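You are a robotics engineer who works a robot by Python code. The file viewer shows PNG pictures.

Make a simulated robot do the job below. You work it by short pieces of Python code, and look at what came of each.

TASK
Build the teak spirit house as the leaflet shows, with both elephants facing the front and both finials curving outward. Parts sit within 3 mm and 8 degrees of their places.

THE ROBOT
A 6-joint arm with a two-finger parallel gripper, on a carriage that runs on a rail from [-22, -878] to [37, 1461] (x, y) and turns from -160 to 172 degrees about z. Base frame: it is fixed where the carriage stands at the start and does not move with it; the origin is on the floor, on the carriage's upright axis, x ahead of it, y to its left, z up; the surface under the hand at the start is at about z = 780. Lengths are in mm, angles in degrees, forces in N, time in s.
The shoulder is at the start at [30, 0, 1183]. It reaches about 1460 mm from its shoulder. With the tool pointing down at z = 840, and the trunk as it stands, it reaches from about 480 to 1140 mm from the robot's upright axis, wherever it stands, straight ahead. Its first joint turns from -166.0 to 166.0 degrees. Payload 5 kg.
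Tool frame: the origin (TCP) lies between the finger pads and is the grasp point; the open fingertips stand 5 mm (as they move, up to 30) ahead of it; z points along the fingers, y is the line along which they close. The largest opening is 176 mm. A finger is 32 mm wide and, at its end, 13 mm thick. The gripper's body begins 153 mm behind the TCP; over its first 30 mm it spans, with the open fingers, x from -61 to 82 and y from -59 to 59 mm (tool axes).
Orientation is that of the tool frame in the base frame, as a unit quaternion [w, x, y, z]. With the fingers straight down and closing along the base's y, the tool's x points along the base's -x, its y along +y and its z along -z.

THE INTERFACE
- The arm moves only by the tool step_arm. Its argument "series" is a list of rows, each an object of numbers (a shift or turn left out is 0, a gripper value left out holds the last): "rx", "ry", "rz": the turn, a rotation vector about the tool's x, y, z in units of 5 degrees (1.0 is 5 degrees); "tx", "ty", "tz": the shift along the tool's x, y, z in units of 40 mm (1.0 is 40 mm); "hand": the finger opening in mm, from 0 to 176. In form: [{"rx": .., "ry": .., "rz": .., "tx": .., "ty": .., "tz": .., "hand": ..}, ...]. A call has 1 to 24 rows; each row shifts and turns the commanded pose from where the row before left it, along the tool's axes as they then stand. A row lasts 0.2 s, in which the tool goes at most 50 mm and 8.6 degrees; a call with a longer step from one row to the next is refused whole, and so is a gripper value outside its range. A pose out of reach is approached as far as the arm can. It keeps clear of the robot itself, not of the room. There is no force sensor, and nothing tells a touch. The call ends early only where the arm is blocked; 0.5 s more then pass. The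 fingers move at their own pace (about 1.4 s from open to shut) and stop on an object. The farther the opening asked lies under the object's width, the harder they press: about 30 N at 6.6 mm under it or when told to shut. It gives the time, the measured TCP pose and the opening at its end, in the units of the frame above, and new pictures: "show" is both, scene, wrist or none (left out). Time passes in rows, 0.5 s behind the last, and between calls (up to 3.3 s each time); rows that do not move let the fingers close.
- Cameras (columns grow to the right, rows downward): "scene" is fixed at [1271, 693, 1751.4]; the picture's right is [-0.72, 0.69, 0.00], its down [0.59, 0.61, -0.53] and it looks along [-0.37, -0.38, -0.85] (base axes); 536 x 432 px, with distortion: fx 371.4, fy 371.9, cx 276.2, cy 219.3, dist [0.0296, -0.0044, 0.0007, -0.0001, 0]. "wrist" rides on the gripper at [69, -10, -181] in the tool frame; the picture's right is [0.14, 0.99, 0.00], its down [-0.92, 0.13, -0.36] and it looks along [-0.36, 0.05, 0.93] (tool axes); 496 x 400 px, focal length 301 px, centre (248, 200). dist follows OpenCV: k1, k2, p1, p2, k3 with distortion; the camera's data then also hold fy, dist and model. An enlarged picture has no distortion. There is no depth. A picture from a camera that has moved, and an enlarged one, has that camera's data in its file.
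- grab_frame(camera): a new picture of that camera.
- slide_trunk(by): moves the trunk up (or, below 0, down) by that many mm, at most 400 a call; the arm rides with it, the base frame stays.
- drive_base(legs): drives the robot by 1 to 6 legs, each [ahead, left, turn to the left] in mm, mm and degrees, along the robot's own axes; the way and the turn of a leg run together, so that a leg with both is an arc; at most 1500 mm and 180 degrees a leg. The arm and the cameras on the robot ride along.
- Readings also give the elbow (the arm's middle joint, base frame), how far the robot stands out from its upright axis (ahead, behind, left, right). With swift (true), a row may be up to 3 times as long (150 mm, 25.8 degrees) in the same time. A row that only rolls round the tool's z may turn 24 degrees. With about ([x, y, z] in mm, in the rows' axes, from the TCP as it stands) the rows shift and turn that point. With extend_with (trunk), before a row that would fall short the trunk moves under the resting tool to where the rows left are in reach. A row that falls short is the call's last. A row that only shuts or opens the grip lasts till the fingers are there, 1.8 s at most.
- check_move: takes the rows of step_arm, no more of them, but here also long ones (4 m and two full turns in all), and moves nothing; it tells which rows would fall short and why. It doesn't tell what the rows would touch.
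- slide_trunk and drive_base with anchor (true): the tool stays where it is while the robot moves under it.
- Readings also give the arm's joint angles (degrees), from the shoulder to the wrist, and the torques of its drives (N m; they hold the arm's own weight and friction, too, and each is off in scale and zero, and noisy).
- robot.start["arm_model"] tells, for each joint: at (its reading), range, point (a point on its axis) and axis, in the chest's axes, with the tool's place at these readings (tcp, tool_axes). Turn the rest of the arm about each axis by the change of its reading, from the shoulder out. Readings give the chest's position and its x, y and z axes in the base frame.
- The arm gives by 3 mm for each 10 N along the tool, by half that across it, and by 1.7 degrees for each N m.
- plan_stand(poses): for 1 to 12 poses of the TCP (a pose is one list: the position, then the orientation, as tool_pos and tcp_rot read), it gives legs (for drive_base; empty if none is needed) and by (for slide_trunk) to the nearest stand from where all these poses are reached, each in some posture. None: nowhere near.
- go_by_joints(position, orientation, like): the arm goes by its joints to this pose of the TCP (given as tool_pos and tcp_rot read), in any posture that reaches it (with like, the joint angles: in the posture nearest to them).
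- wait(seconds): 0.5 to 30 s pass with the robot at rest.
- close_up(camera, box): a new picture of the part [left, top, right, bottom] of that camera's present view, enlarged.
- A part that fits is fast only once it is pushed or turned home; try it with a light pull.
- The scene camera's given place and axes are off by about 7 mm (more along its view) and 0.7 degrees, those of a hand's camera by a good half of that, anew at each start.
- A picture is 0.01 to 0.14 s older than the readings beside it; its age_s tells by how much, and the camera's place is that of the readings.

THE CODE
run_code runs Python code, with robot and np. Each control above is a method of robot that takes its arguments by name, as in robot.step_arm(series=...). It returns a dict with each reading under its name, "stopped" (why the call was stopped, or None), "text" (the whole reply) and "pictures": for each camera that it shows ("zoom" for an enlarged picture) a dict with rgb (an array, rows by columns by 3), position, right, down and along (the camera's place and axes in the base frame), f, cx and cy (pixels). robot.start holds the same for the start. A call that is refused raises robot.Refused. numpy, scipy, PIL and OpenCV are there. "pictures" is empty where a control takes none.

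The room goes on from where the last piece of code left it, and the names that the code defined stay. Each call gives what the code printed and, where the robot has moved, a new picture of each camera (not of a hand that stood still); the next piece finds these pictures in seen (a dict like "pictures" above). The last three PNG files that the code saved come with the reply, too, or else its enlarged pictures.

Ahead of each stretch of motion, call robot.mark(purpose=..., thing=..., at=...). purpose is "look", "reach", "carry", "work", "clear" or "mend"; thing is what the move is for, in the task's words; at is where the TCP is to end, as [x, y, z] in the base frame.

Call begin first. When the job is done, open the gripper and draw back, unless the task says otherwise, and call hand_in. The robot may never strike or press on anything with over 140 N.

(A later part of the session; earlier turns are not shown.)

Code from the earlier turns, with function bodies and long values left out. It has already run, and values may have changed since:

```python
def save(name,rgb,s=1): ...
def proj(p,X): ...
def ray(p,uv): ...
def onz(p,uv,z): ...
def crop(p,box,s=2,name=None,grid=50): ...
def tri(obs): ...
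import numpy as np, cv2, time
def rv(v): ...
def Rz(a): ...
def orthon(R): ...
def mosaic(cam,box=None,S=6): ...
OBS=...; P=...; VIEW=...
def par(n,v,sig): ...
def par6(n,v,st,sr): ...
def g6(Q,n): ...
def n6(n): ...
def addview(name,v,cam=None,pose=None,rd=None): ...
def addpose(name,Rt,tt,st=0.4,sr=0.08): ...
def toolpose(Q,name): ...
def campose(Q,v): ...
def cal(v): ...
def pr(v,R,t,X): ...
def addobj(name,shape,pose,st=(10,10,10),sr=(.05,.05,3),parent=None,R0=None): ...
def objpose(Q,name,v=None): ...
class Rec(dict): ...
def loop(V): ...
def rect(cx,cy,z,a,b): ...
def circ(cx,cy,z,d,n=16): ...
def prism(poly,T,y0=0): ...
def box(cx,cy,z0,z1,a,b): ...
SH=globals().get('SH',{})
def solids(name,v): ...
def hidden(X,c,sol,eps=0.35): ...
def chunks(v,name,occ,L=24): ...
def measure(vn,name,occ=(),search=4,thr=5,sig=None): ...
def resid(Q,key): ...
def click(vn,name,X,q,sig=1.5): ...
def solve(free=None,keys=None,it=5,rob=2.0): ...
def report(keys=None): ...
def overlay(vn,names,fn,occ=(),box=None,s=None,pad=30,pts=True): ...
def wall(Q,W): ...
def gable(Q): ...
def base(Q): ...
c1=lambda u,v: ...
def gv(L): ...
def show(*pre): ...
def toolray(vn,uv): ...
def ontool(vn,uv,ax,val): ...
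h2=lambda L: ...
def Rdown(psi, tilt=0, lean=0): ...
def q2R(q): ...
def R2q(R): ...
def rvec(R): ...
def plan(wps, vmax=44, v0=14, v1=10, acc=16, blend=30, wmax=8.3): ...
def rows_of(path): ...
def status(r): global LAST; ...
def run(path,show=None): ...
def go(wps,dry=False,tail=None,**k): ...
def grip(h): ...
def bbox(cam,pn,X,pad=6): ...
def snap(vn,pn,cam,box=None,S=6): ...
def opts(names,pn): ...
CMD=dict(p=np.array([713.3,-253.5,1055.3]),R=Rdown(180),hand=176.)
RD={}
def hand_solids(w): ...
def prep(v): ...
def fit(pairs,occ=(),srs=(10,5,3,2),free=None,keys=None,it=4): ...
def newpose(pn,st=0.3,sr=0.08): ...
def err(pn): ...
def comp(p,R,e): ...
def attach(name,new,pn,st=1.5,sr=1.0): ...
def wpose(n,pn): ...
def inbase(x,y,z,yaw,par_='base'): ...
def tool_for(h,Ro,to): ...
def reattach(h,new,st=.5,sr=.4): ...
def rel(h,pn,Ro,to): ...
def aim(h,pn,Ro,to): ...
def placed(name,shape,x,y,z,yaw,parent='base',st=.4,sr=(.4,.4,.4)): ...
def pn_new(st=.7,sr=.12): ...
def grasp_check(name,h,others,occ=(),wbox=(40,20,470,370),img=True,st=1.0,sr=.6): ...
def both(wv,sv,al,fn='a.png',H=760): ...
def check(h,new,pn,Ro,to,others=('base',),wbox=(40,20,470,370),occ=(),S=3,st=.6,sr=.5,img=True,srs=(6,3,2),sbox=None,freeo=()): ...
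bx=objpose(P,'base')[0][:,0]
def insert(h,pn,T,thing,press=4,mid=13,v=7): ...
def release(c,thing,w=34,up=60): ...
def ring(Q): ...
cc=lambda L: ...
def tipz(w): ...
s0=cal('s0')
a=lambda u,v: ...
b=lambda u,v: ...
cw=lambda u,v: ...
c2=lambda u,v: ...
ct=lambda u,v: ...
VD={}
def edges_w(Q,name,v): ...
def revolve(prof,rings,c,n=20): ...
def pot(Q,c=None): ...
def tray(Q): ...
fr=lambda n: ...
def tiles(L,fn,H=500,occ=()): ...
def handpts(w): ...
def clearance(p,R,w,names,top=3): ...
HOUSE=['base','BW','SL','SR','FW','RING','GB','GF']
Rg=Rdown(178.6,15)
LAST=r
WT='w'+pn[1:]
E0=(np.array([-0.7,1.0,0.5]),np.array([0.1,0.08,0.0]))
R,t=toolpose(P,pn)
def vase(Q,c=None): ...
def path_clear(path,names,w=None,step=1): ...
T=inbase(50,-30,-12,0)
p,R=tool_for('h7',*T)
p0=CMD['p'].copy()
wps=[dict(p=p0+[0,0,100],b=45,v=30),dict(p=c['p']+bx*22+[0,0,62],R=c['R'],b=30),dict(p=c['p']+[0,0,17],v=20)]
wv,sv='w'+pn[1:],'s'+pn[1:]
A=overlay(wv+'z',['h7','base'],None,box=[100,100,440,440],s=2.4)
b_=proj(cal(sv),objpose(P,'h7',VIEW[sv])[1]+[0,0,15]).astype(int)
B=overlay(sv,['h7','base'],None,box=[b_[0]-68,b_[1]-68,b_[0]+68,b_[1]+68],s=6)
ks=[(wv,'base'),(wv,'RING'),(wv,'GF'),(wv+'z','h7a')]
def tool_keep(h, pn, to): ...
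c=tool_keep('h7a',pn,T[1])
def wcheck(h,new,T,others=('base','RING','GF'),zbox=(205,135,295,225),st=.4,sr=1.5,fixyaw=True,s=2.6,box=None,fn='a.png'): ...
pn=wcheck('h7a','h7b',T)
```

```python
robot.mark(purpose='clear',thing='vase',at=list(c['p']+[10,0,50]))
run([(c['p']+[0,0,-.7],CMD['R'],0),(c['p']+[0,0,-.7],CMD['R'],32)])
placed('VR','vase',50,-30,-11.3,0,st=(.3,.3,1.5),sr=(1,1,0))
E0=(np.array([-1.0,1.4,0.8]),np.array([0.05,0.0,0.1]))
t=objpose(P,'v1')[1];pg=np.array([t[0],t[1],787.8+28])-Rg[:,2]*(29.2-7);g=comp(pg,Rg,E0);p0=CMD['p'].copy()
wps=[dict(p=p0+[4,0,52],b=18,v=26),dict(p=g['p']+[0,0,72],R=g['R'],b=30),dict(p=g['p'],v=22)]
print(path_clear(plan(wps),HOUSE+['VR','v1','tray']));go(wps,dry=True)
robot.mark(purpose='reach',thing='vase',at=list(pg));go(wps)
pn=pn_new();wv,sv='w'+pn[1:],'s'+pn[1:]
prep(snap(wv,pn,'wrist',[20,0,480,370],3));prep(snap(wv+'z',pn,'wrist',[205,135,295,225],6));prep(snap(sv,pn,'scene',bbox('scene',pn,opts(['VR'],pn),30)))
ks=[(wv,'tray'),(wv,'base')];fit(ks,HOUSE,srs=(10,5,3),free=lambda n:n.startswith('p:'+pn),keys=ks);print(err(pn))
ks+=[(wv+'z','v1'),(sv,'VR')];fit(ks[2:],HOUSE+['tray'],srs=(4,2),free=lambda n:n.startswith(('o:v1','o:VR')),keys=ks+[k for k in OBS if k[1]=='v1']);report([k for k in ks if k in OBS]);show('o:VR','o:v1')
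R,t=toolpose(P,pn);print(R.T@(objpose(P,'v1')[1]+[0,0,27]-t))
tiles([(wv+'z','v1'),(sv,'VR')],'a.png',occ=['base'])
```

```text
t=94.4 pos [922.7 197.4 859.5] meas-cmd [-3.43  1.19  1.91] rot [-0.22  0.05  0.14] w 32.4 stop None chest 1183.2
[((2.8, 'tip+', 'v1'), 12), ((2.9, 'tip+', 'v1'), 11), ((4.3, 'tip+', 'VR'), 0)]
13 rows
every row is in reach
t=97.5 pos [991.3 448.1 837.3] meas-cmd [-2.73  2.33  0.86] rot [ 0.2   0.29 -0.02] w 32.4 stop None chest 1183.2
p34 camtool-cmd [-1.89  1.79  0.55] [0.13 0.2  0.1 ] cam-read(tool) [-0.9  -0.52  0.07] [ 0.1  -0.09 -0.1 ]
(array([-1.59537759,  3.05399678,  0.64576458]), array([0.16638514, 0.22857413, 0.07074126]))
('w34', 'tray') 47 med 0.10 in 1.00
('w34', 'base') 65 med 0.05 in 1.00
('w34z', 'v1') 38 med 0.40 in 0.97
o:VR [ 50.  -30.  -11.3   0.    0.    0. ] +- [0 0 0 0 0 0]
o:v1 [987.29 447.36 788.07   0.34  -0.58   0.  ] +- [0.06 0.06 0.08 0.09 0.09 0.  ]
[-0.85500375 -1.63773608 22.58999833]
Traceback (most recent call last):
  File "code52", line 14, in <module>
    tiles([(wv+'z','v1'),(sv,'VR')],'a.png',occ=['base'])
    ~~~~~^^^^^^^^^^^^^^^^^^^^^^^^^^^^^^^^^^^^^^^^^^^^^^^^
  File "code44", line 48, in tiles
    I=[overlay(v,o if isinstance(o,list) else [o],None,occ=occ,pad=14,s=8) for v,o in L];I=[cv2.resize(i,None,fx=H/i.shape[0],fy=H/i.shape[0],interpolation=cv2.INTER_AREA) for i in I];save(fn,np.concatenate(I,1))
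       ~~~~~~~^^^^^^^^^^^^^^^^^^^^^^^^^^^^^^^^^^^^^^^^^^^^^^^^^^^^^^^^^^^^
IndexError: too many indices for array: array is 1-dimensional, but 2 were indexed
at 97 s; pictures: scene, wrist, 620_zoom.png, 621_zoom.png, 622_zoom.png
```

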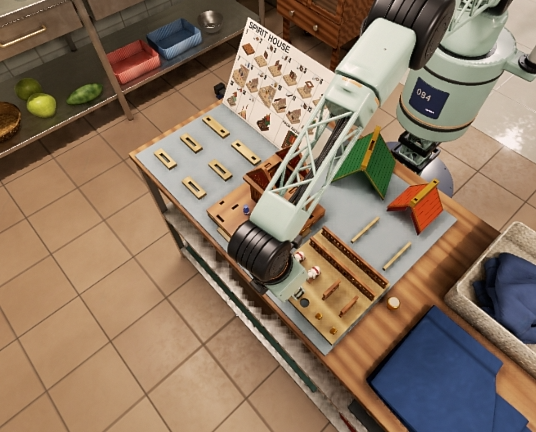

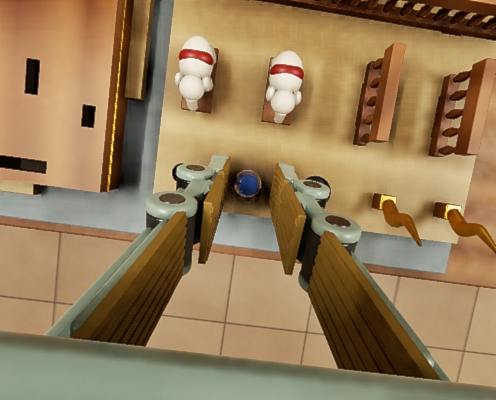

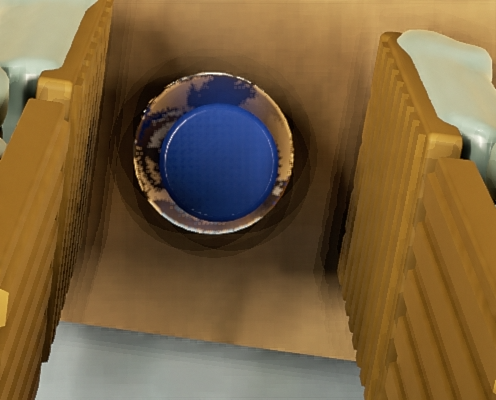

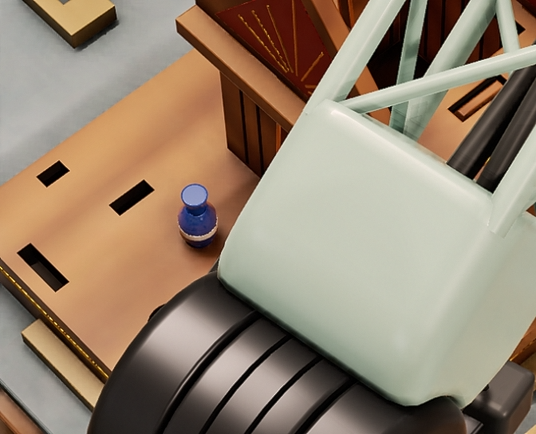

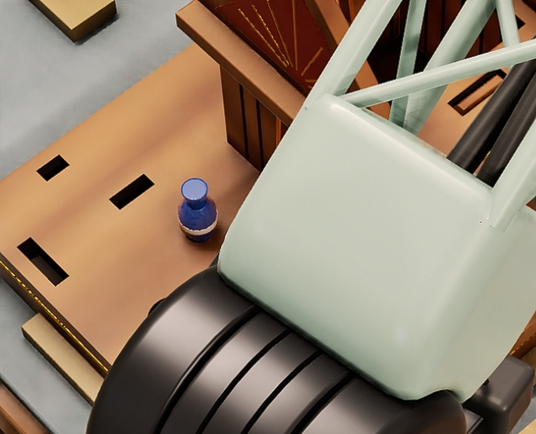

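```python
VIEW[sv]['extra']=[];ks=[(sv,'VR')];fit(ks,HOUSE,srs=(4,2),free=lambda n:n.startswith('o:VR'),keys=ks);report(ks);show('o:VR')
prep(snap(wv+'e',pn,'wrist',[160,20,496,270],5));WE=wv+'e'
run([(CMD['p']+[0.5,-1.5,0],CMD['R'],28),(CMD['p']+[0.5,-1.5,0],CMD['R'],0)])
pn=pn_new();wv='w'+pn[1:]
prep(snap(wv,pn,'wrist',[20,0,480,370],3));prep(snap(wv+'z',pn,'wrist',[205,135,295,225],6))
ks=[(wv,'tray'),(wv,'base')];fit(ks,HOUSE,srs=(10,5,3),free=lambda n:n.startswith('p:'+pn),keys=ks);print(err(pn))
attach('v1','h8',pn,(.5,.5,.3),1.);par('o:h8.5',0,0)
ks=[(wv+'z','h8')];fit(ks,srs=(4,2),free=lambda n:n.startswith('o:h8'),keys=ks);report(ks);show('o:h8');print(wpose('h8',pn))
assert 17<LAST['gripper_width']<20
E0=(np.array([-1.0,2.2,1.0]),np.array([0.1,0.05,0.1]))
T=inbase(50,30,-11.3,0);p,R=tool_for('h8',*T);c=comp(p,R,E0);p0=CMD['p'].copy();print(c['p'],rvec(c['R']@CMD['R'].T))
wps=[dict(p=p0+[0,0,16],v=12,b=0),dict(p=p0+[0,0,75],b=30,v=30),dict(p=c['p']+bx*14+[0,0,52],R=c['R'],b=25),dict(p=c['p']+[0,0,16],v=18)]
print(path_clear(plan(wps),HOUSE+['VR'],w=19))
robot.mark(purpose='carry',thing='vase',at=list(p));go(wps)
pn=wcheck('h8','h8a',T,sr=.6)
```

```text
('s34', 'VR') 50 med 0.33 in 1.00
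o:VR [ 49.85 -29.87 -11.72   0.19  -0.33   0.  ] +- [0.25 0.27 0.73 0.55 0.47 0.  ]
t=98.1 pos [993.1 447.5 837.6] meas-cmd [-1.43  3.23  1.16] rot [ 0.2   0.29 -0.02] w 18.6 stop None chest 1183.2
p35 camtool-cmd [-2.2   1.2   0.95] [ 0.11  0.17 -0.04] cam-read(tool) [ 0.64 -2.05  0.38] [ 0.08 -0.11  0.04]
(array([-1.19422386,  2.44990961,  0.73148234]), array([0.18524479, 0.18433607, 0.06339865]))
('w35z', 'h8') 32 med 0.18 in 1.00
o:h8 [-6.98  0.27 48.61  0.2   0.1   0.  ] +- [0.1  0.09 0.24 0.13 0.1  0.  ]
(array([987.35, 447.25, 788.44]), array([ 0.54, -0.48]), np.float64(-0.0))
[929.51725905 256.22923447 858.08989701] [-0.45072031  0.64623769 -1.45538539]
[((18.4, 'distal-', 'VR'), 11), ((18.8, 'distal-', 'VR'), 10), ((24.5, 'tip-', 'VR'), 9)]
t=101.0 pos [927.6 258.5 876.4] meas-cmd [-1.92  2.27  2.31] rot [0.04 0.   0.24] w 18.6 stop None chest 1183.2
p36 camtool-cmd [-0.87  1.63  1.42] [-0.04 -0.16  0.27] cam-read(tool) [-1.27 -0.58  0.57] [ 0.07 -0.17 -0.01]
('w36', 'base') 71 med 0.57 in 0.99
('w36', 'RING') 114 med 0.42 in 0.99
('w36', 'GF') 106 med 1.14 in 0.55
('w36z', 'h8a') 32 med 0.14 in 0.94
o:h8a [-6.76  0.17 48.25  0.13  0.22  0.  ] +- [0.11 0.09 0.28 0.13 0.1  0.  ]
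err [-0.82  1.56  0.46] [-0.09 -0.11  0.29]
REL [ 0.21 -0.91 15.84] [-0.26 -0.05  0.19] [-4.04, -84.32, 7.6, -20.13, 0.09, 1.21, -0.62]
at 101 s; pictures: scene, wrist, a.png
```

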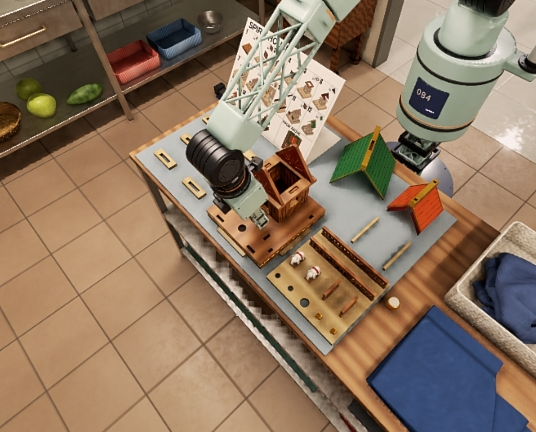

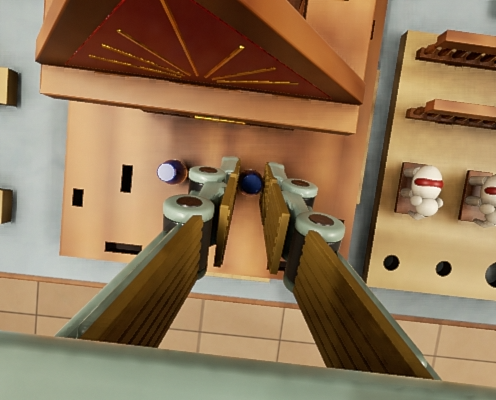

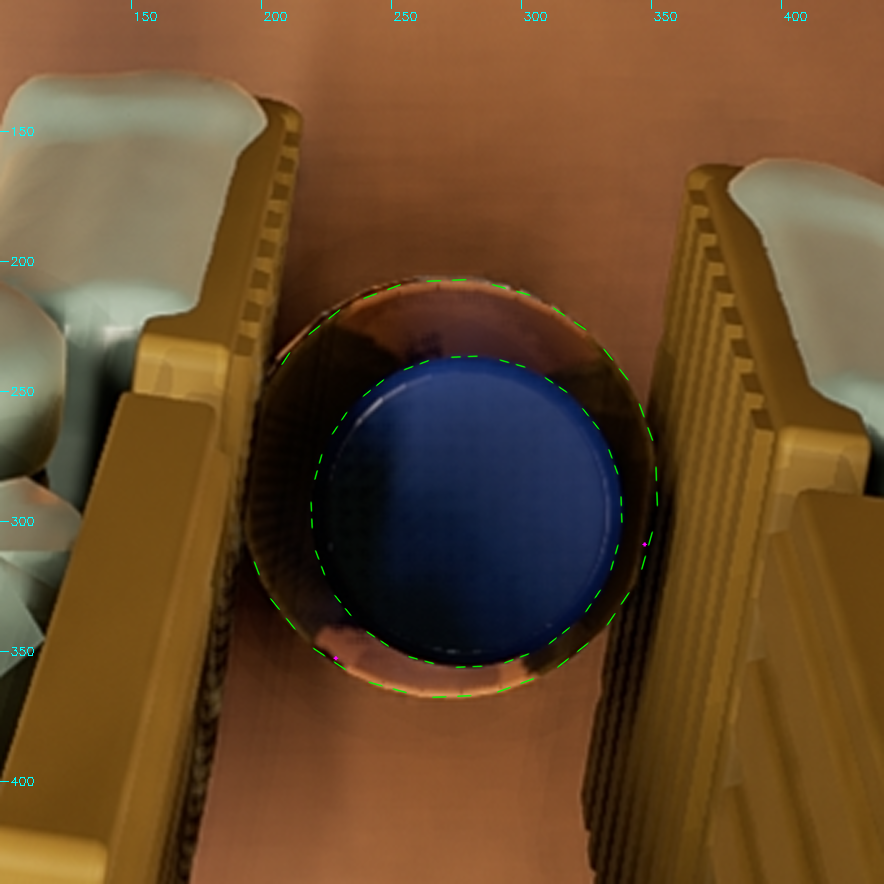

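```python
wv='w'+pn[1:]
ks=[(v,o) for v in('w32','w33',wv) for o in('base','RING','GF')]
fit(ks,HOUSE,srs=(4,3,2),free=lambda n:n.startswith(('p:p32','p:p33','p:'+pn,'o:GF','o:RING')),keys=ks+[k for k in OBS if k[1]=='RING' and k not in ks]);report(ks);show('o:GF','o:RING');print(err(pn),rel('h8a',pn,*T))
d=rel('h8a',pn,*T)[0]
assert np.hypot(*d[:2])<2
c=tool_keep('h8a',pn,T[1]);robot.mark(purpose='work',thing='vase',at=list(c['p']))
go([dict(p=c['p']+[0,0,13],v=4,b=1),dict(p=c['p']+[0,0,-2.5],v=5)],v1=6)
pn=wcheck('h8a','h8b',T)
```

```text
('w32', 'base') 53 med 0.15 in 1.00
('w32', 'RING') 101 med 0.36 in 1.00
('w32', 'GF') 96 med 0.20 in 0.93
('w33', 'base') 77 med 0.10 in 0.92
('w33', 'RING') 102 med 0.54 in 0.99
('w33', 'GF') 98 med 0.19 in 0.92
('w36', 'base') 73 med 0.28 in 0.96
('w36', 'RING') 113 med 0.71 in 1.00
('w36', 'GF') 106 med 0.12 in 0.91
o:GF [55.84 -0.16 10.42 -0.2  -0.06 90.04] +- [0.04 0.05 0.09 0.07 0.08 0.04]
o:RING [-54.67  -0.21  94.62  -0.07   0.1    0.02] +- [0.02 0.02 0.04 0.04 0.04 0.02]
(array([-0.87248212,  1.48555255,  0.72151116]), array([-0.01114486, -0.06005477,  0.32845834])) (array([ 0.12, -0.92, 16.11]), array([-0.18,  0.01,  0.23]))
t=102.1 pos [928.6 257.7 859.4] meas-cmd [-0.82  0.55  3.92] rot [0.15 0.11 0.23] w 18.6 stop None chest 1183.3
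p37 camtool-cmd [-0.96  0.45  5.31] [ 0.16 -0.02  0.21] cam-read(tool) [ 0.51 -0.11 -1.3 ] [-0.02 -0.13  0.02]
('w37', 'base') 86 med 0.14 in 0.97
('w37', 'RING') 113 med 0.86 in 0.99
('w37', 'GF') 94 med 0.20 in 0.85
('w37z', 'h8b') 34 med 0.16 in 1.00
o:h8b [-6.81  0.13 47.89  0.1  -0.14  0.  ] +- [0.11 0.08 0.27 0.12 0.1  0.  ]
err [-1.06  1.22  3.55] [0.17 0.01 0.29]
REL [-0.11 -0.15  0.67] [-0.02 -0.27  0.19] [-3.79, -79.15, 7.18, -18.78, -0.29, 0.34, -0.57]
at 102 s; pictures: scene, wrist, a.png
```

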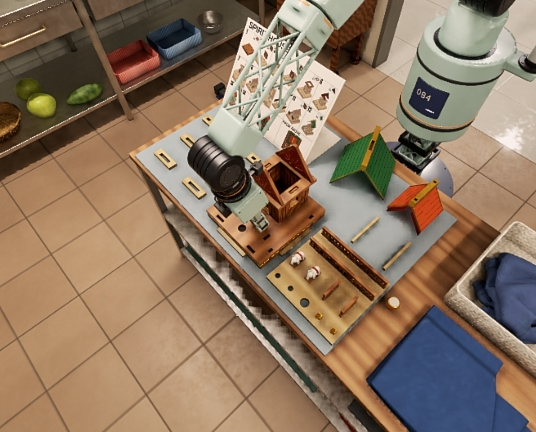

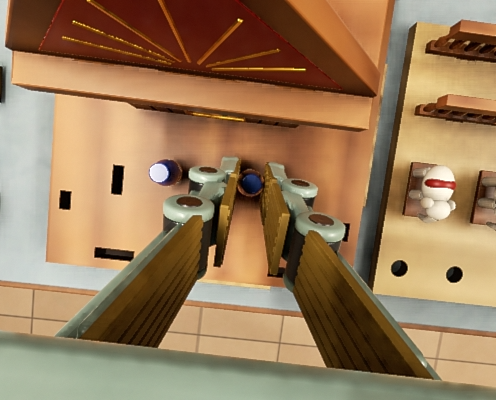

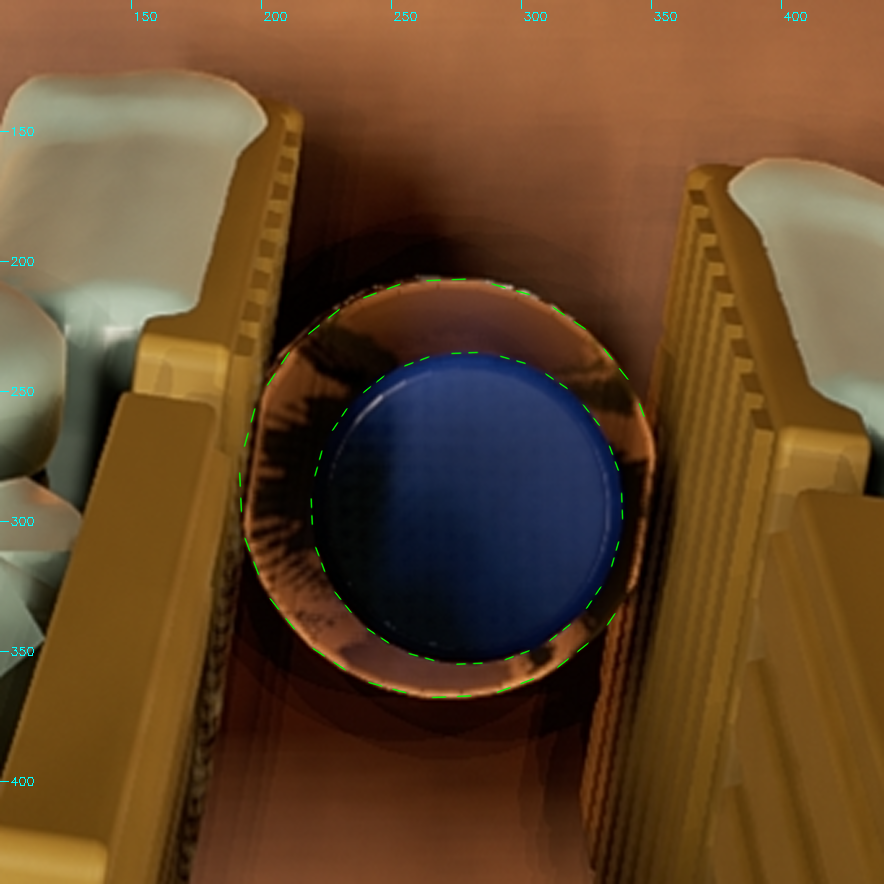

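```python
placed('VL','vase',50,30,-11.7,0,st=(.3,.3,1.5),sr=(1,1,0))
_sp=np.array([[np.cos(a)*np.cos(b),np.sin(a)*np.cos(b),np.sin(b)] for a in np.arange(14)*2*np.pi/14 for b in np.linspace(-1.4,1.4,9)])
def ell(cen,rad,c,n=24):
    cen=np.array(cen,float);rad=np.array(rad,float);S=cen+_sp*rad
    if c is None: return np.zeros((0,2,3)),S
    u=(c-cen)/rad;d=np.linalg.norm(u);u/=d;e1=np.cross(u,[0,1,0.01]);e1/=np.linalg.norm(e1);e2=np.cross(u,e1);a=np.arange(n)*2*np.pi/n
    return loop(cen+rad*(u/d+np.sqrt(1-1/d**2)*1.005*(np.cos(a)[:,None]*e1+np.sin(a)[:,None]*e2))),S
for n,v,sg in [('L',44,2),('W',22,2),('T',3,1),('bx',-5,3),('bz',21,3),('ba',15,2),('bb',11,1),('bc',10,2),('hx',13,3),('hz',24,3),('hr',8,1)]: par('e.'+n,v,sg)
def eleph(Q,c=None):
    q=lambda n:Q['e.'+n]
    e,s=box(0,0,0,q('T'),q('L'),q('W'));e1,s1=ell([q('bx'),0,q('bz')],[q('ba'),q('bb'),q('bc')],c);e2,s2=ell([q('hx'),0,q('hz')],[q('hr')]*3,c,16)
    S=[s,s1,s2]+[ell([q('hx')-4,a*8.5,q('hz')],[4.5,3.5,7],None)[1] for a in(-1,1)]+[box(x,a*6,3,18,8,8)[1] for a in(-1,1) for x in(-13,3)]+[box(20,0,5,24,7,6)[1]]
    return np.concatenate([e,e1,e2]),S
SH['el']=eleph;VD['el']=1
w29=cal(WT)
X1=onz(w29,np.array([(489,265),(703,192)]),802.8).mean(0);X2=onz(w29,np.array([(462,545),(665,479),(470,449),(653,574)]),802.8).mean(0);print(X1,X2)
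addobj('e1','el',[X1[0],X1[1],799.8,0,0,-1.4],(3,3,.1),(.05,.05,2));addobj('e2','el',[X2[0],X2[1],799.8,0,0,-1.4],(3,3,.1),(.05,.05,2))
ks=[(v,o) for o in('e1','e2') for v in(WT,'s0','w34','w14','w11t','w36','w3')]
fit(ks,['tray','e1','e2','base'],srs=(9,6,4,3,2),free=lambda n:n.startswith(('e.','o:e1','o:e2')),keys=ks);show('e.','o:e1','o:e2');report([k for k in ks if k in OBS])
tiles([(WT,'e2'),('s0','e2'),('w11t','e2')],'a.png',occ=['tray'])
# rails
for n,v,sg in [('L',230,5),('Ls',62,4),('T',8,.6),('H',39.5,2),('ht',6,2),('hb',6,2)]: par('l.'+n,v,sg)
def rail(Q,L):
    q=lambda n:Q['l.'+n]
    e,s=box(0,0,q('H')-q('ht'),q('H'),L,q('T'));e2,s2=box(0,0,0,q('hb'),L,q('T'))
    return np.concatenate([e,e2]),[s,s2,box(0,0,q('hb'),q('H')-q('ht'),L-8,5)[1]]
SH['rl']=lambda Q:rail(Q,Q['l.L']);SH['rs']=lambda Q:rail(Q,Q['l.Ls'])
A=onz(s0,np.array([c2(602,52),c2(582,67),c2(1219,594),c2(1200,611)]),839.3);B=onz(s0,np.array([c2(483,153),c2(462,170),c2(1102,713),c2(1082,732)]),839.3)
C=onz(s0,np.array([c2(742,562),c2(760,579),c2(588,708),c2(608,724)]),839.3);D=onz(s0,np.array([c2(910,717),c2(930,735),c2(755,871),c2(775,889)]),839.3);print(A,B,C,D,sep='\n')
for n,X,sh,yw in [('l1',A,'rl',88.6),('l2',B,'rl',88.6),('q1',C,'rs',-1.4),('q2',D,'rs',-1.4)]: addobj(n,sh,[*X.mean(0)[:2],799.8,0,0,yw],(3,3,.1),(.3,.05,2))
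P['l.L']=np.linalg.norm(A[:2].mean(0)-A[2:].mean(0));P['l.Ls']=np.linalg.norm(C[:2].mean(0)-C[2:].mean(0))
RL=['l1','l2','q1','q2'];ks=[(v,o) for o in RL for v in(WT,'s0','w30','w11t','w34')]
fit(ks,['tray']+RL,srs=(5,4,3,2),free=lambda n:n.startswith(('l.','o:l1','o:l2','o:q1','o:q2')),keys=ks);show('l.',*['o:'+o for o in RL]);report([k for k in ks if k in OBS])
overlay('w30',RL,'b.png',occ=['tray']);
```

```text
[915.74284866 403.8041658  802.8       ] [917.11359953 463.79565481 802.8       ]
e.L=45.87 e.W=21.64 e.T=3.53 e.bx=-4.90 e.bz=23.46 e.ba=15.93 e.bb=11.00 e.bc=10.27 e.hx=13.13 e.hz=28.59 e.hr=8.04
o:e1 [915.67 403.85 799.87  -0.01   0.01  -1.33] +- [0.03 0.03 0.07 0.05 0.05 0.11]
o:e2 [917.16 463.82 799.97  -0.01  -0.    -1.41] +- [0.03 0.03 0.07 0.05 0.05 0.1 ]
('w29', 'e1') 51 med 0.34 in 1.00
('s0', 'e1') 43 med 0.17 in 0.95
('w34', 'e1') 55 med 0.30 in 0.95
('w14', 'e1') 37 med 0.68 in 0.95
('w36', 'e1') 50 med 0.35 in 0.92
('w29', 'e2') 52 med 0.46 in 0.98
('s0', 'e2') 42 med 0.23 in 0.98
('w34', 'e2') 55 med 0.35 in 1.00
('w14', 'e2') 10 med 0.39 in 1.00
('w11t', 'e2') 35 med 0.47 in 0.97
('w36', 'e2') 18 med 0.35 in 1.00
[[796.45529469 392.38952712 839.3       ]
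 [804.48972733 391.72329732 839.3       ]
 [803.60054146 622.24804116 839.3       ]
 [811.20927013 621.63846283 839.3       ]]
[[846.52022365 391.13214878 839.3       ]
 [854.9825193  390.72925748 839.3       ]
 [852.99114592 621.00132823 839.3       ]
 [860.96133279 620.56359163 839.3       ]]
[[888.92544971 526.49675933 839.3       ]
 [889.16685241 533.11253645 839.3       ]
 [949.6580509  525.1710795  839.3       ]
 [949.15127126 531.82712429 839.3       ]]
[[890.34255409 586.26004606 839.3       ]
 [890.40989641 593.10735086 839.3       ]
 [951.42936602 584.8642796  839.3       ]
 [951.33125639 591.55849339 839.3       ]]
l.L=229.68 l.Ls=59.70 l.T=7.69 l.H=39.87 l.ht=11.67 l.hb=7.72
o:l1 [803.21 506.72 799.87   0.2    0.01  88.53] +- [0.04 0.05 0.07 0.08 0.04 0.02]
o:l2 [853.31 505.44 799.84  -0.14   0.    88.57] +- [0.04 0.05 0.06 0.08 0.04 0.02]
o:q1 [918.79 528.8  799.85   0.08  -0.    -1.34] +- [0.03 0.04 0.05 0.07 0.04 0.06]
o:q2 [920.28 588.86 799.83   0.12   0.    -1.26] +- [0.04 0.06 0.06 0.1  0.04 0.08]
('w29', 'l1') 157 med 0.39 in 0.99
('s0', 'l1') 117 med 0.15 in 0.97
('w30', 'l1') 132 med 0.37 in 0.98
('w11t', 'l1') 156 med 0.67 in 0.90
('w29', 'l2') 213 med 0.58 in 0.84
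('s0', 'l2') 120 med 0.22 in 0.97
('w30', 'l2') 128 med 0.63 in 0.95
('w11t', 'l2') 165 med 0.41 in 1.00
('w34', 'l2') 56 med 0.61 in 1.00
('w29', 'q1') 63 med 0.40 in 0.97
('s0', 'q1') 35 med 0.23 in 0.97
('w30', 'q1') 64 med 0.26 in 0.94
('w11t', 'q1') 63 med 0.38 in 1.00
('w34', 'q1') 69 med 0.35 in 0.97
('w29', 'q2') 18 med 0.64 in 1.00
('s0', 'q2') 39 med 0.35 in 0.95
('w30', 'q2') 11 med 0.38 in 0.73
('w11t', 'q2') 34 med 0.30 in 1.00
('w34', 'q2') 48 med 0.38 in 0.92
at 102 s; pictures: a.png, b.png
```

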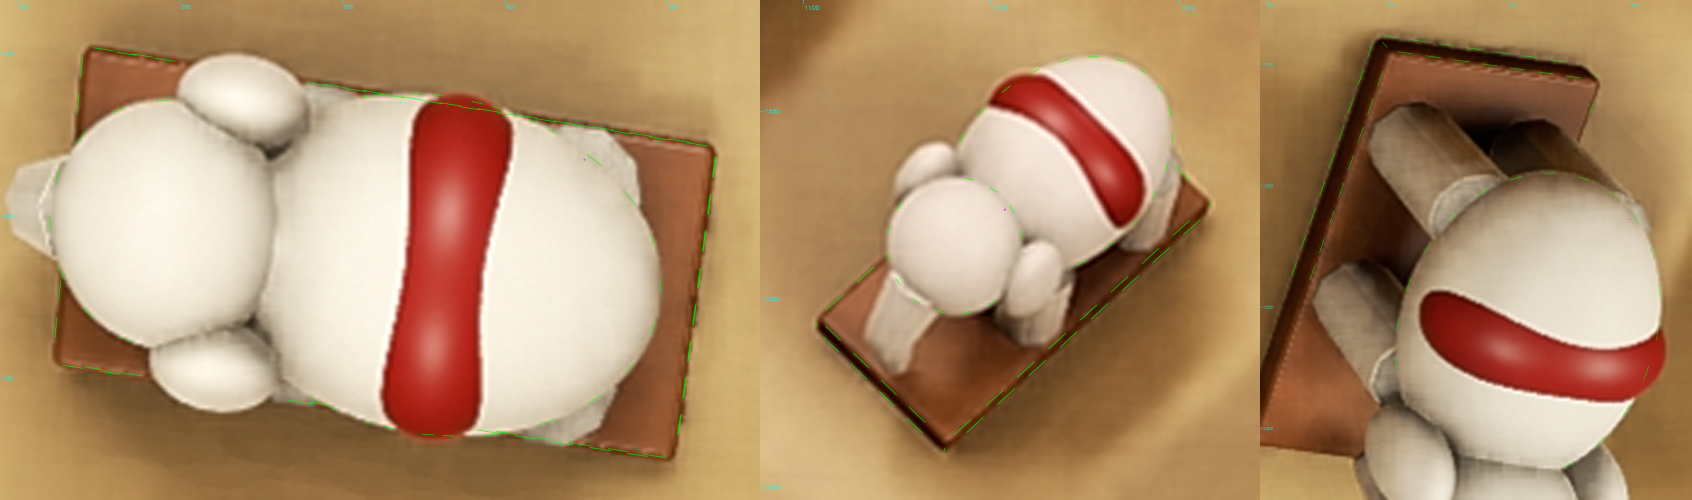

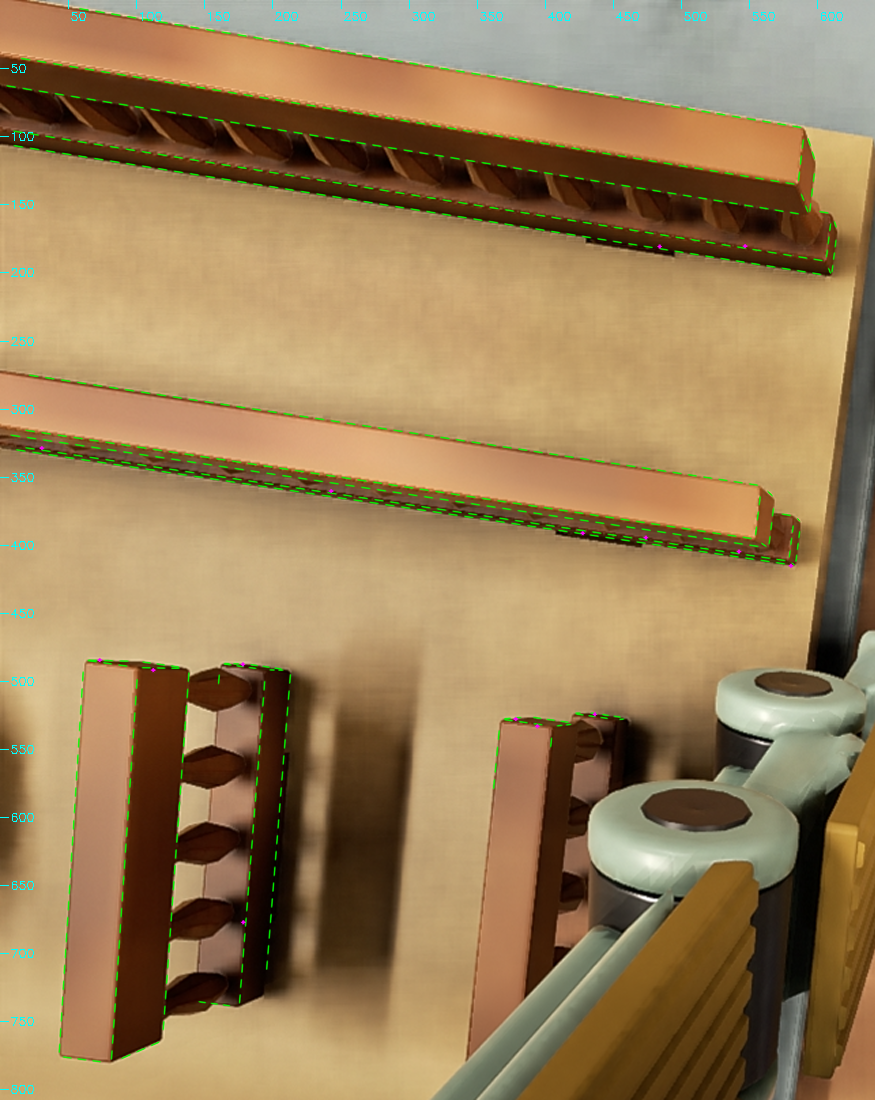

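```python
for n,v in dict(L=230,Ls=60,T=7.8,H=40).items(): par('l.'+n,v,0)
robot.mark(purpose='clear',thing='vase',at=list(c['p']+[4,0,55]))
run([(c['p']+[0,0,-.7],CMD['R'],0),(c['p']+[0,0,-.7],CMD['R'],32)])
def el_grasp(Ro,to):
    R=Ro@Rdown(180,15);return to+Ro@np.array([0,0,18.])-R[:,2]*29.4,R
for sy in(-1,1):
    p,R=el_grasp(*inbase(60,70*sy,0,0));print(clearance(p,R,22,HOUSE+['VR','VL'],3),clearance(p,R,29,HOUSE+['VR','VL'],3))
E0=(np.array([-1.1,2.1,0.8]),np.array([0.12,0.08,0.15]))
pg,R=el_grasp(*objpose(P,'e1'));g=comp(pg,R,E0);p0=CMD['p'].copy()
wps=[dict(p=p0+[3,0,55],b=18,v=26),dict(p=g['p']+[0,0,70],R=g['R'],b=22,hand=36),dict(p=g['p'],v=22)]
print(path_clear(plan(wps),HOUSE+['VR','VL','e1','e2','tray','l2']))
robot.mark(purpose='reach',thing='elephant',at=list(pg));go(wps)
def locate(others,occ=(),wbox=(20,0,480,370),srs=(10,5,3)):
    pn=pn_new();wv='w'+pn[1:];prep(snap(wv,pn,'wrist',wbox,3))
    ks=[(wv,o) for o in others];fit(ks,list(others)+list(occ),srs=srs,free=lambda n:n.startswith('p:'+pn+'.'),keys=ks);report([k for k in ks if k in OBS]);print('err',*[x.round(2) for x in err(pn)]);return pn
pn=locate(['tray','base','l1','l2','e2','e1'],HOUSE);print(toolpose(P,pn)[1]-pg)
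overlay('w'+pn[1:],['e1','e2'],'a.png');
```

```text
t=102.8 pos [927.2 258.4 858.4] meas-cmd [-2.22  1.25  1.12] rot [0.16 0.34 0.23] w 31.5 stop None chest 1183.1
[(5.5, 'distal+', 'VR'), (6.0, 'tip+', 'VR'), (13.9, 'tip-', 'base')] [(3.5, 'tip+', 'VR'), (4.3, 'distal+', 'VR'), (13.6, 'tip+', 'base')]
[(5.5, 'distal-', 'VL'), (5.9, 'tip-', 'VL'), (13.9, 'tip+', 'base')] [(3.4, 'tip-', 'VL'), (4.3, 'distal-', 'VL'), (13.6, 'tip+', 'base')]
[((4.0, 'tip+', 'e1'), 8), ((4.0, 'tip+', 'e1'), 9), ((5.6, 'tip+', 'VL'), 0)]
t=105.3 pos [922.3 402.8 846.8] meas-cmd [-2.08  1.22  1.33] rot [0.06 0.36 0.1 ] w 35.7 stop None chest 1183.2
p38 camtool-cmd [-1.48  0.38  1.31] [0.11 0.28 0.09] cam-read(tool) [-0.61 -0.82 -0.14] [-0.05 -0.08 -0.01]
('w38', 'tray') 43 med 0.21 in 1.00
('w38', 'base') 49 med 0.20 in 1.00
('w38', 'l1') 137 med 0.45 in 1.00
('w38', 'l2') 151 med 0.36 in 0.90
('w38', 'e2') 21 med 0.25 in 0.95
('w38', 'e1') 42 med 0.47 in 0.86
err [-1.2   1.1   0.95] [0.17 0.33 0.09]
[-0.09589252 -0.99922283  0.14506059]
at 105 s; pictures: scene, wrist, a.png
```

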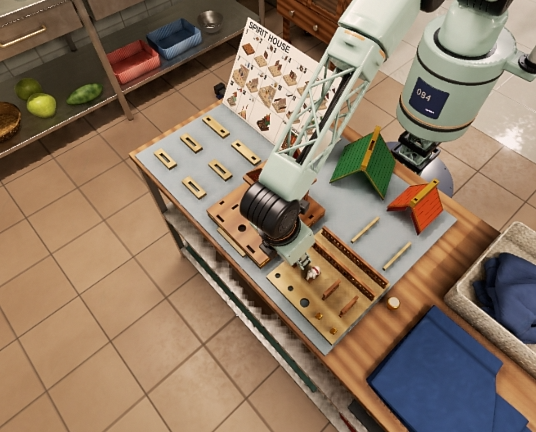

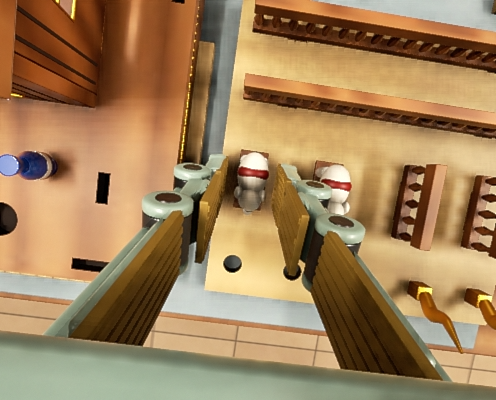

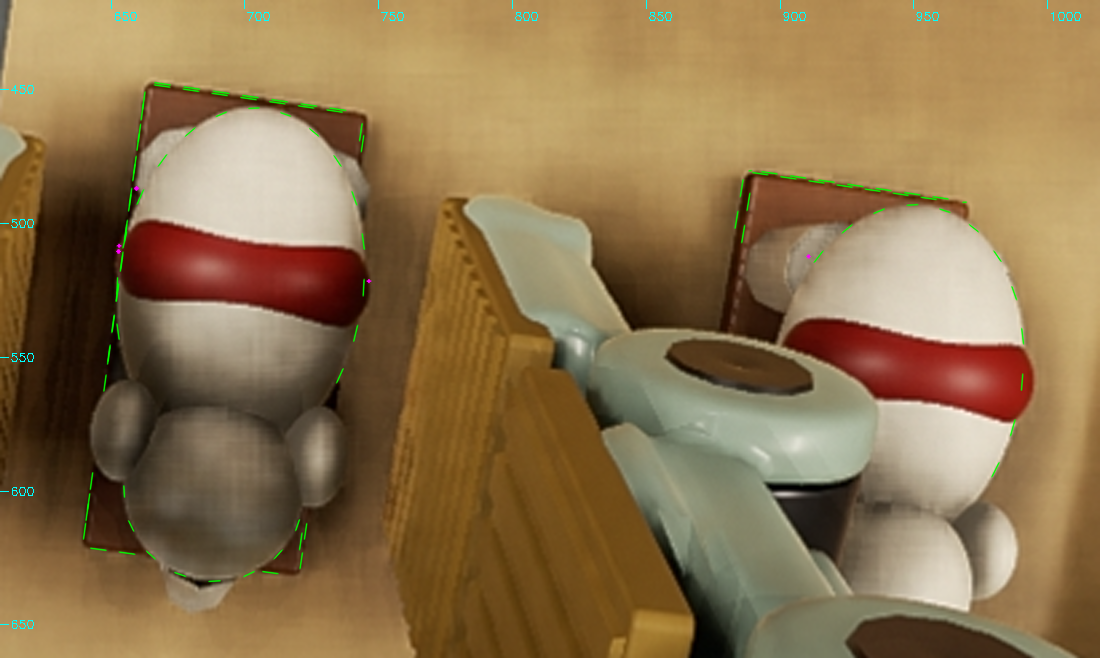

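```python
def close_on(name,h,pg,pn,others,occ=(),zbox=(205,120,295,230),st=(.6,.6,.4),sr=1.0,mid=None,hand=0):
    d=pg-toolpose(P,pn)[1];d[2]=0
    if np.linalg.norm(d)<.6: d*=0
    p=CMD['p']+d;run(([(p,CMD['R'],mid or CMD['hand'])] if d.any() else [])+[(p,CMD['R'],hand)])
    pn=locate(others,occ);wv='w'+pn[1:];prep(snap(wv+'z',pn,'wrist',zbox,6));attach(name,h,pn,st,sr)
    ks=[(wv+'z',h)];fit(ks,srs=(5,3,2),free=lambda n:n.startswith('o:'+h+'.'),keys=ks);report(ks);show('o:'+h);print(wpose(h,pn));return pn
pn=close_on('e1','h9',pg,pn,['tray','base','l1','l2'],HOUSE+['e1','e2'],mid=32)
assert 19<LAST['gripper_width']<24
E0=(np.array([-0.9,1.8,0.9]),np.array([0.05,0.05,0.2]))
T=inbase(60,-70,0,0);p,R=tool_for('h9',*T);c=comp(p,R,E0);p0=CMD['p'].copy();print(c['p'],rvec(c['R']@CMD['R'].T))
wps=[dict(p=p0+[0,0,16],v=12,b=0),dict(p=p0+[8,0,95],b=35,v=32),dict(p=c['p']+bx*12+[0,0,72],R=c['R'],b=22),dict(p=c['p']+[0,0,17],v=18)]
print(path_clear(plan(wps),HOUSE+['VR','VL'],w=22))
robot.mark(purpose='carry',thing='elephant',at=list(p));go(wps)
pn=wcheck('h9','h9a',T,zbox=(205,120,295,230),fixyaw=False,sr=.8,box=[100,100,440,600],s=1.8)
```

```text
t=105.9 pos [922.5 404.8 845.8] meas-cmd [-1.98  2.22  0.33] rot [-0.05  0.25  0.11] w 21.9 stop None chest 1183.2
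p39 camtool-cmd [-0.86  0.78  0.74] [0.16 0.21 0.16] cam-read(tool) [-1.01 -1.41 -0.69] [-0.2  -0.04 -0.1 ]
('w39', 'tray') 34 med 0.27 in 1.00
('w39', 'base') 53 med 0.09 in 0.96
('w39', 'l1') 138 med 0.44 in 1.00
('w39', 'l2') 153 med 0.31 in 0.90
err [-1.33  1.56  1.03] [0.15 0.21 0.1 ]
('w39z', 'h9') 66 med 0.46 in 0.95
o:h9 [-5.01 -0.17 46.73 -0.04 -0.15 -0.27] +- [0.06 0.03 0.17 0.09 0.11 0.08]
(array([915.78, 404.16, 800.09]), array([-0.04, -0.15]), np.float64(-1.59))
[938.04513706 156.59861481 867.19758867] [0.14523763 0.3324335  0.0820584 ]
[((9.4, 'tip+', 'VR'), 13), ((9.6, 'tip+', 'VR'), 12), ((20.9, 'tip+', 'VR'), 11)]
t=109.2 pos [936.7 157.6 887.4] meas-cmd [-1.35  1.    3.2 ] rot [-0.08 -0.08  0.01] w 21.9 stop None chest 1183.2
p40 camtool-cmd [-1.59 -0.3   2.77] [-0.06 -0.04  0.05] cam-read(tool) [ 0.09 -1.31  0.48] [-0.01  0.04 -0.04]
('w40', 'base') 83 med 0.20 in 0.99
('w40', 'RING') 85 med 0.49 in 0.98
('w40', 'GF') 92 med 0.25 in 0.92
('w40z', 'h9a') 62 med 0.41 in 0.97
o:h9a [-5.01 -0.07 46.7   0.07 -0.15 -0.26] +- [0.06 0.03 0.17 0.1  0.11 0.08]
err [-0.79  1.41  2.15] [-0.03 -0.14  0.03]
REL [ 0.27 -0.33 18.25] [ 0.04 -0.19 -0.16] [-3.06, -85.57, 7.07, -21.72, -0.08, 1.38, -0.57]
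at 109 s; pictures: scene, wrist, a.png
```

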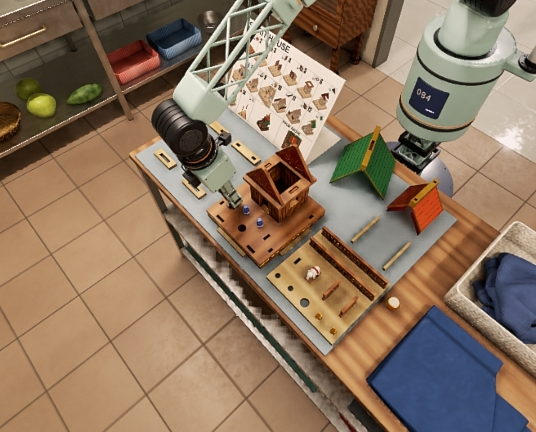

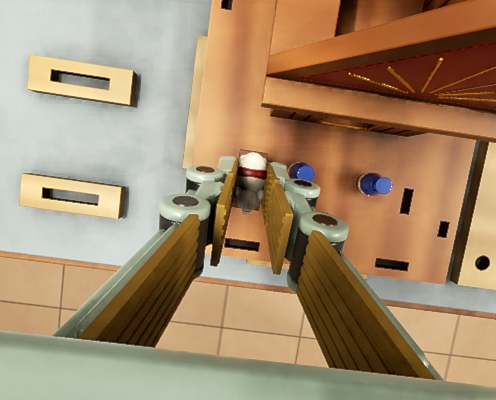

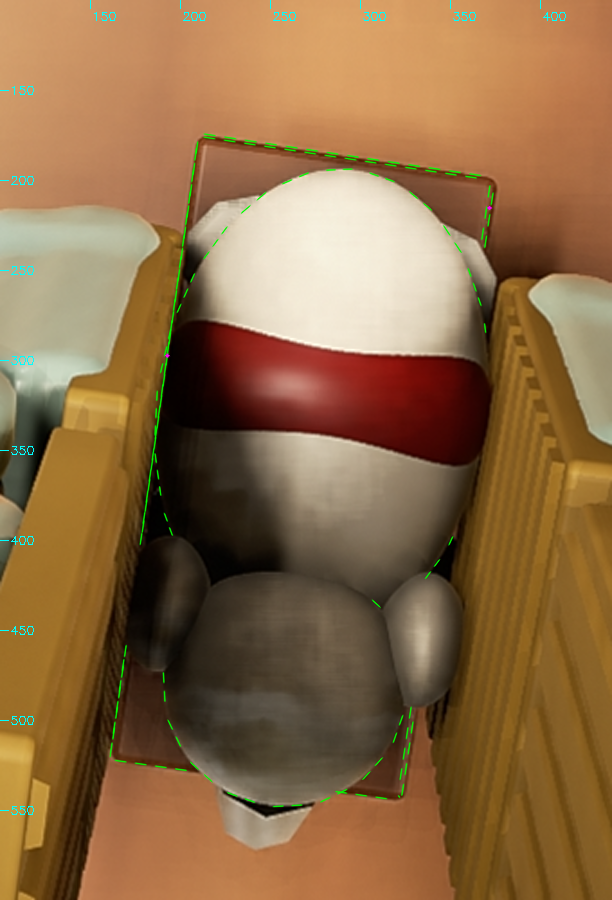

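```python
sv='s'+pn[1:];prep(snap(sv,pn,'scene',bbox('scene',pn,opts(['e1'],pn),10)));VIEW[sv]['extra']=[]
par('x.l',23.2,1);par('x.w',9.2,1);SH['slot']=lambda Q:(rect(0,0,0,Q['x.l'],Q['x.w']),[])
addobj('slot1','slot',[*g6(P,'o:e1')[:2],799.8,0,0,-1.4],(5,2,0),(0,0,1));ks=[(sv,'slot1')];fit(ks,srs=(10,5,3),free=lambda n:n.startswith(('x.','o:slot1')),keys=ks);report(ks);show('x.','o:slot1','o:e1')
dd=g6(P,'o:slot1')[:2]-g6(P,'o:e1')[:2];assert np.linalg.norm(dd)<.8
c=tool_keep('h9a',pn,T[1]);robot.mark(purpose='work',thing='elephant',at=list(c['p']))
go([dict(p=c['p']+[0,0,13],v=5,b=1),dict(p=c['p']+[0,0,-3.5],v=5)],v1=6)
pn=wcheck('h9a','h9b',T,zbox=(205,120,295,230),fixyaw=False,sr=1,st=.8,box=[100,100,440,600],s=1.8)
```

```text
('s40', 'slot1') 6 med 0.01 in 1.00
x.l=23.22 x.w=9.24
o:slot1 [915.76 403.85 799.8    0.     0.    -1.42] +- [0.19 0.12 0.   0.   0.   0.81]
o:e1 [915.67 403.85 799.87  -0.01   0.01  -1.33] +- [0.03 0.03 0.07 0.05 0.05 0.11]
t=110.3 pos [935.3 158.1 869.1] meas-cmd [-2.47  1.16  6.65] rot [-0.1   0.03 -0.1 ] w 21.9 stop None chest 1183.4
p41 camtool-cmd [-0.26  0.62  7.42] [-0.18 -0.11 -0.05] cam-read(tool) [-1.94 -0.49 -1.33] [ 0.09 -0.14 -0.02]
('w41', 'base') 82 med 0.12 in 0.90
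('w41', 'RING') 82 med 0.41 in 0.98
('w41', 'GF') 88 med 0.29 in 0.94
('w41z', 'h9b') 68 med 0.48 in 0.97
o:h9b [-5.03 -0.09 46.69 -0.04 -0.19 -0.23] +- [0.06 0.03 0.19 0.09 0.11 0.08]
err [-1.11  1.72  5.71] [-0.16 -0.07 -0.  ]
REL [-0.36  0.19  0.07] [-0.2  -0.15 -0.16] [-3.59, -74.18, 7.42, -17.1, -0.02, 0.3, -0.62]
at 110 s; pictures: scene, wrist, a.png
```

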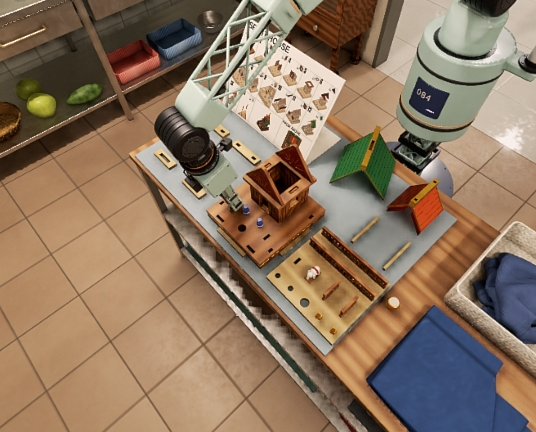

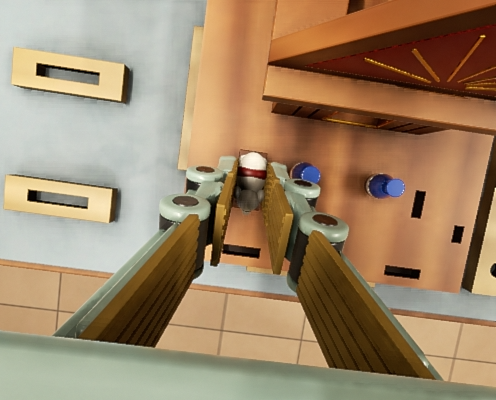

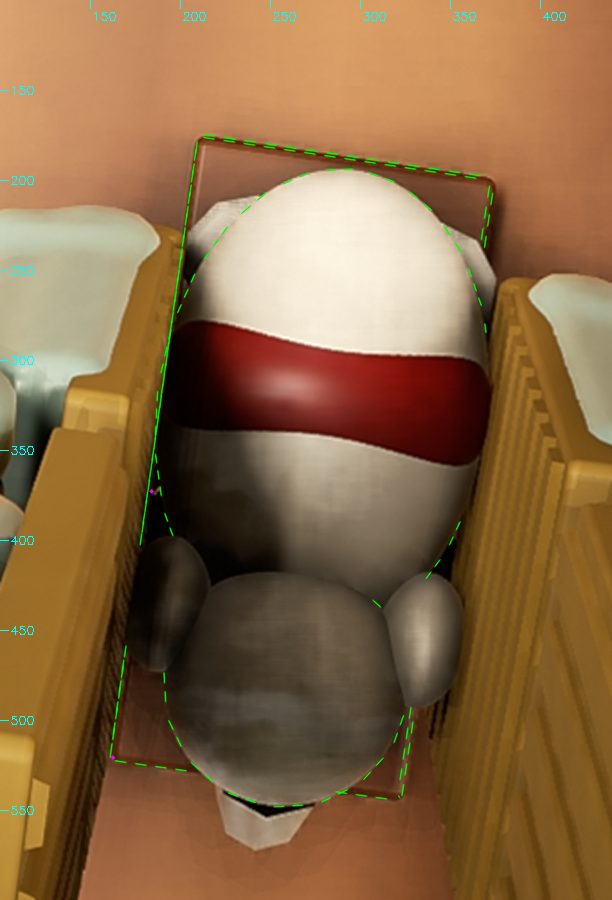

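```python
robot.mark(purpose='clear',thing='elephant',at=list(c['p']+[0,0,55]))
run([(c['p']+[0,0,-1.5],CMD['R'],0),(c['p']+[0,0,-1.5],CMD['R'],28.5)])
placed('ER','el',60,-70,0,0,st=.4,sr=(.3,.3,1))
E0=(np.array([-1.2,1.8,1.0]),np.array([0.12,0.15,0.1]))
pg,R=el_grasp(*objpose(P,'e2'));g=comp(pg,R,E0);p0=CMD['p'].copy()
wps=[dict(p=p0+[0,0,62],b=22,v=22),dict(p=g['p']+[6,0,80],R=g['R'],b=28,hand=36),dict(p=g['p'],v=22)]
print(path_clear(plan(wps),HOUSE+['VR','VL','ER','e2','tray','l2','q1']))
robot.mark(purpose='reach',thing='elephant',at=list(pg));go(wps)
pn=locate(['tray','base','l1','l2','q1','e2'],HOUSE);print(toolpose(P,pn)[1]-pg)
assert np.linalg.norm(toolpose(P,pn)[1]-pg)<3
pn=close_on('e2','h10',pg,pn,['tray','base','l1','l2','q1'],HOUSE+['e2'],mid=32)
assert 19<LAST['gripper_width']<24
E0=(np.array([-1.0,1.7,1.4]),np.array([0.05,0.0,0.1]))
T=inbase(60,70,0,0);p,R=tool_for('h10',*T);c=comp(p,R,E0);p0=CMD['p'].copy();print(c['p'],rvec(c['R']@CMD['R'].T))
wps=[dict(p=p0+[0,0,16],v=12,b=0),dict(p=p0+[4,0,80],b=28,v=30),dict(p=c['p']+bx*6+[0,6,55],R=c['R'],b=22),dict(p=c['p']+[0,0,17],v=18)]
print(path_clear(plan(wps),HOUSE+['VR','VL'],w=22))
robot.mark(purpose='carry',thing='elephant',at=list(p));go(wps)
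pn=wcheck('h10','h10a',T,zbox=(205,120,295,230),fixyaw=False,sr=.8,box=[100,100,440,600],s=1.8)
```

```text
t=111.2 pos [935.2 158.7 866. ] meas-cmd [-2.57  1.76  1.55] rot [-0.1   0.14 -0.1 ] w 28.8 stop None chest 1183.2
[((1.1, 'tip+', 'ER'), 0), ((4.3, 'tip+', 'e2'), 13), ((4.3, 'tip+', 'e2'), 14)]
t=114.6 pos [923.7 463.9 847.7] meas-cmd [-2.27  2.06  2.33] rot [-0.05  0.21  0.14] w 36.2 stop None chest 1183.2
p42 camtool-cmd [-1.71  1.01  1.56] [0.06 0.16 0.11] cam-read(tool) [-0.76 -1.03  0.59] [-0.11 -0.05  0.01]
('w42', 'tray') 61 med 0.06 in 1.00
('w42', 'base') 42 med 0.18 in 1.00
('w42', 'l1') 164 med 0.50 in 0.96
('w42', 'l2') 201 med 0.47 in 0.88
('w42', 'q1') 21 med 0.17 in 1.00
('w42', 'e2') 41 med 0.56 in 0.88
err [-1.52  1.85  1.4 ] [0.04 0.16 0.18]
[-0.31862569  0.04811722  0.40121354]
t=115.1 pos [923.7 464.  848. ] meas-cmd [-2.27  2.16  2.63] rot [0.07 0.1  0.13] w 21.9 stop None chest 1183.2
p43 camtool-cmd [-1.76  1.03  1.78] [0.06 0.12 0.11] cam-read(tool) [-0.73 -1.12  0.69] [-0.    0.02  0.02]
('w43', 'tray') 52 med 0.06 in 1.00
('w43', 'base') 45 med 0.23 in 1.00
('w43', 'l1') 165 med 0.48 in 0.96
('w43', 'l2') 202 med 0.47 in 0.89
('w43', 'q1') 26 med 0.22 in 1.00
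err [-1.67  1.84  2.08] [0.06 0.07 0.18]
('w43z', 'h10') 68 med 0.47 in 0.94
o:h10 [-5.27 -0.17 47.58 -0.15 -0.04 -0.2 ] +- [0.06 0.03 0.17 0.09 0.11 0.08]
(array([917.14, 463.62, 800.11]), array([-0.17, -0.04]), np.float64(-1.61))
[941.30770591 296.63737309 867.62440586] [0.17472051 0.13626599 0.26957426]
[((6.8, 'tip-', 'VL'), 10), ((8.8, 'tip-', 'VL'), 9), ((20.3, 'tip-', 'VL'), 8)]
t=117.8 pos [939.6 296.2 884.4] meas-cmd [-1.71 -0.44 -0.22] rot [0.05 0.3  0.19] w 21.9 stop None chest 1183.2
p44 camtool-cmd [-0.51  0.66 -0.43] [0.04 0.21 0.12] cam-read(tool) [-1.19  1.12 -0.11] [-0.01 -0.09  0.07]
('w44', 'base') 85 med 0.06 in 0.99
('w44', 'RING') 92 med 0.67 in 1.00
('w44', 'GF') 75 med 0.21 in 0.88
('w44z', 'h10a') 66 med 0.52 in 0.92
o:h10a [-5.36 -0.14 47.82 -0.22 -0.05 -0.07] +- [0.06 0.03 0.18 0.1  0.11 0.08]
err [-1.13  0.36 -0.31] [0.03 0.27 0.18]
REL [-0.31 -1.35 15.07] [-0.09  0.27  0.21] [-3.94, -85.69, 7.17, -20.2, 0.07, 1.31, -0.5]
at 118 s; pictures: scene, wrist, a.png
```

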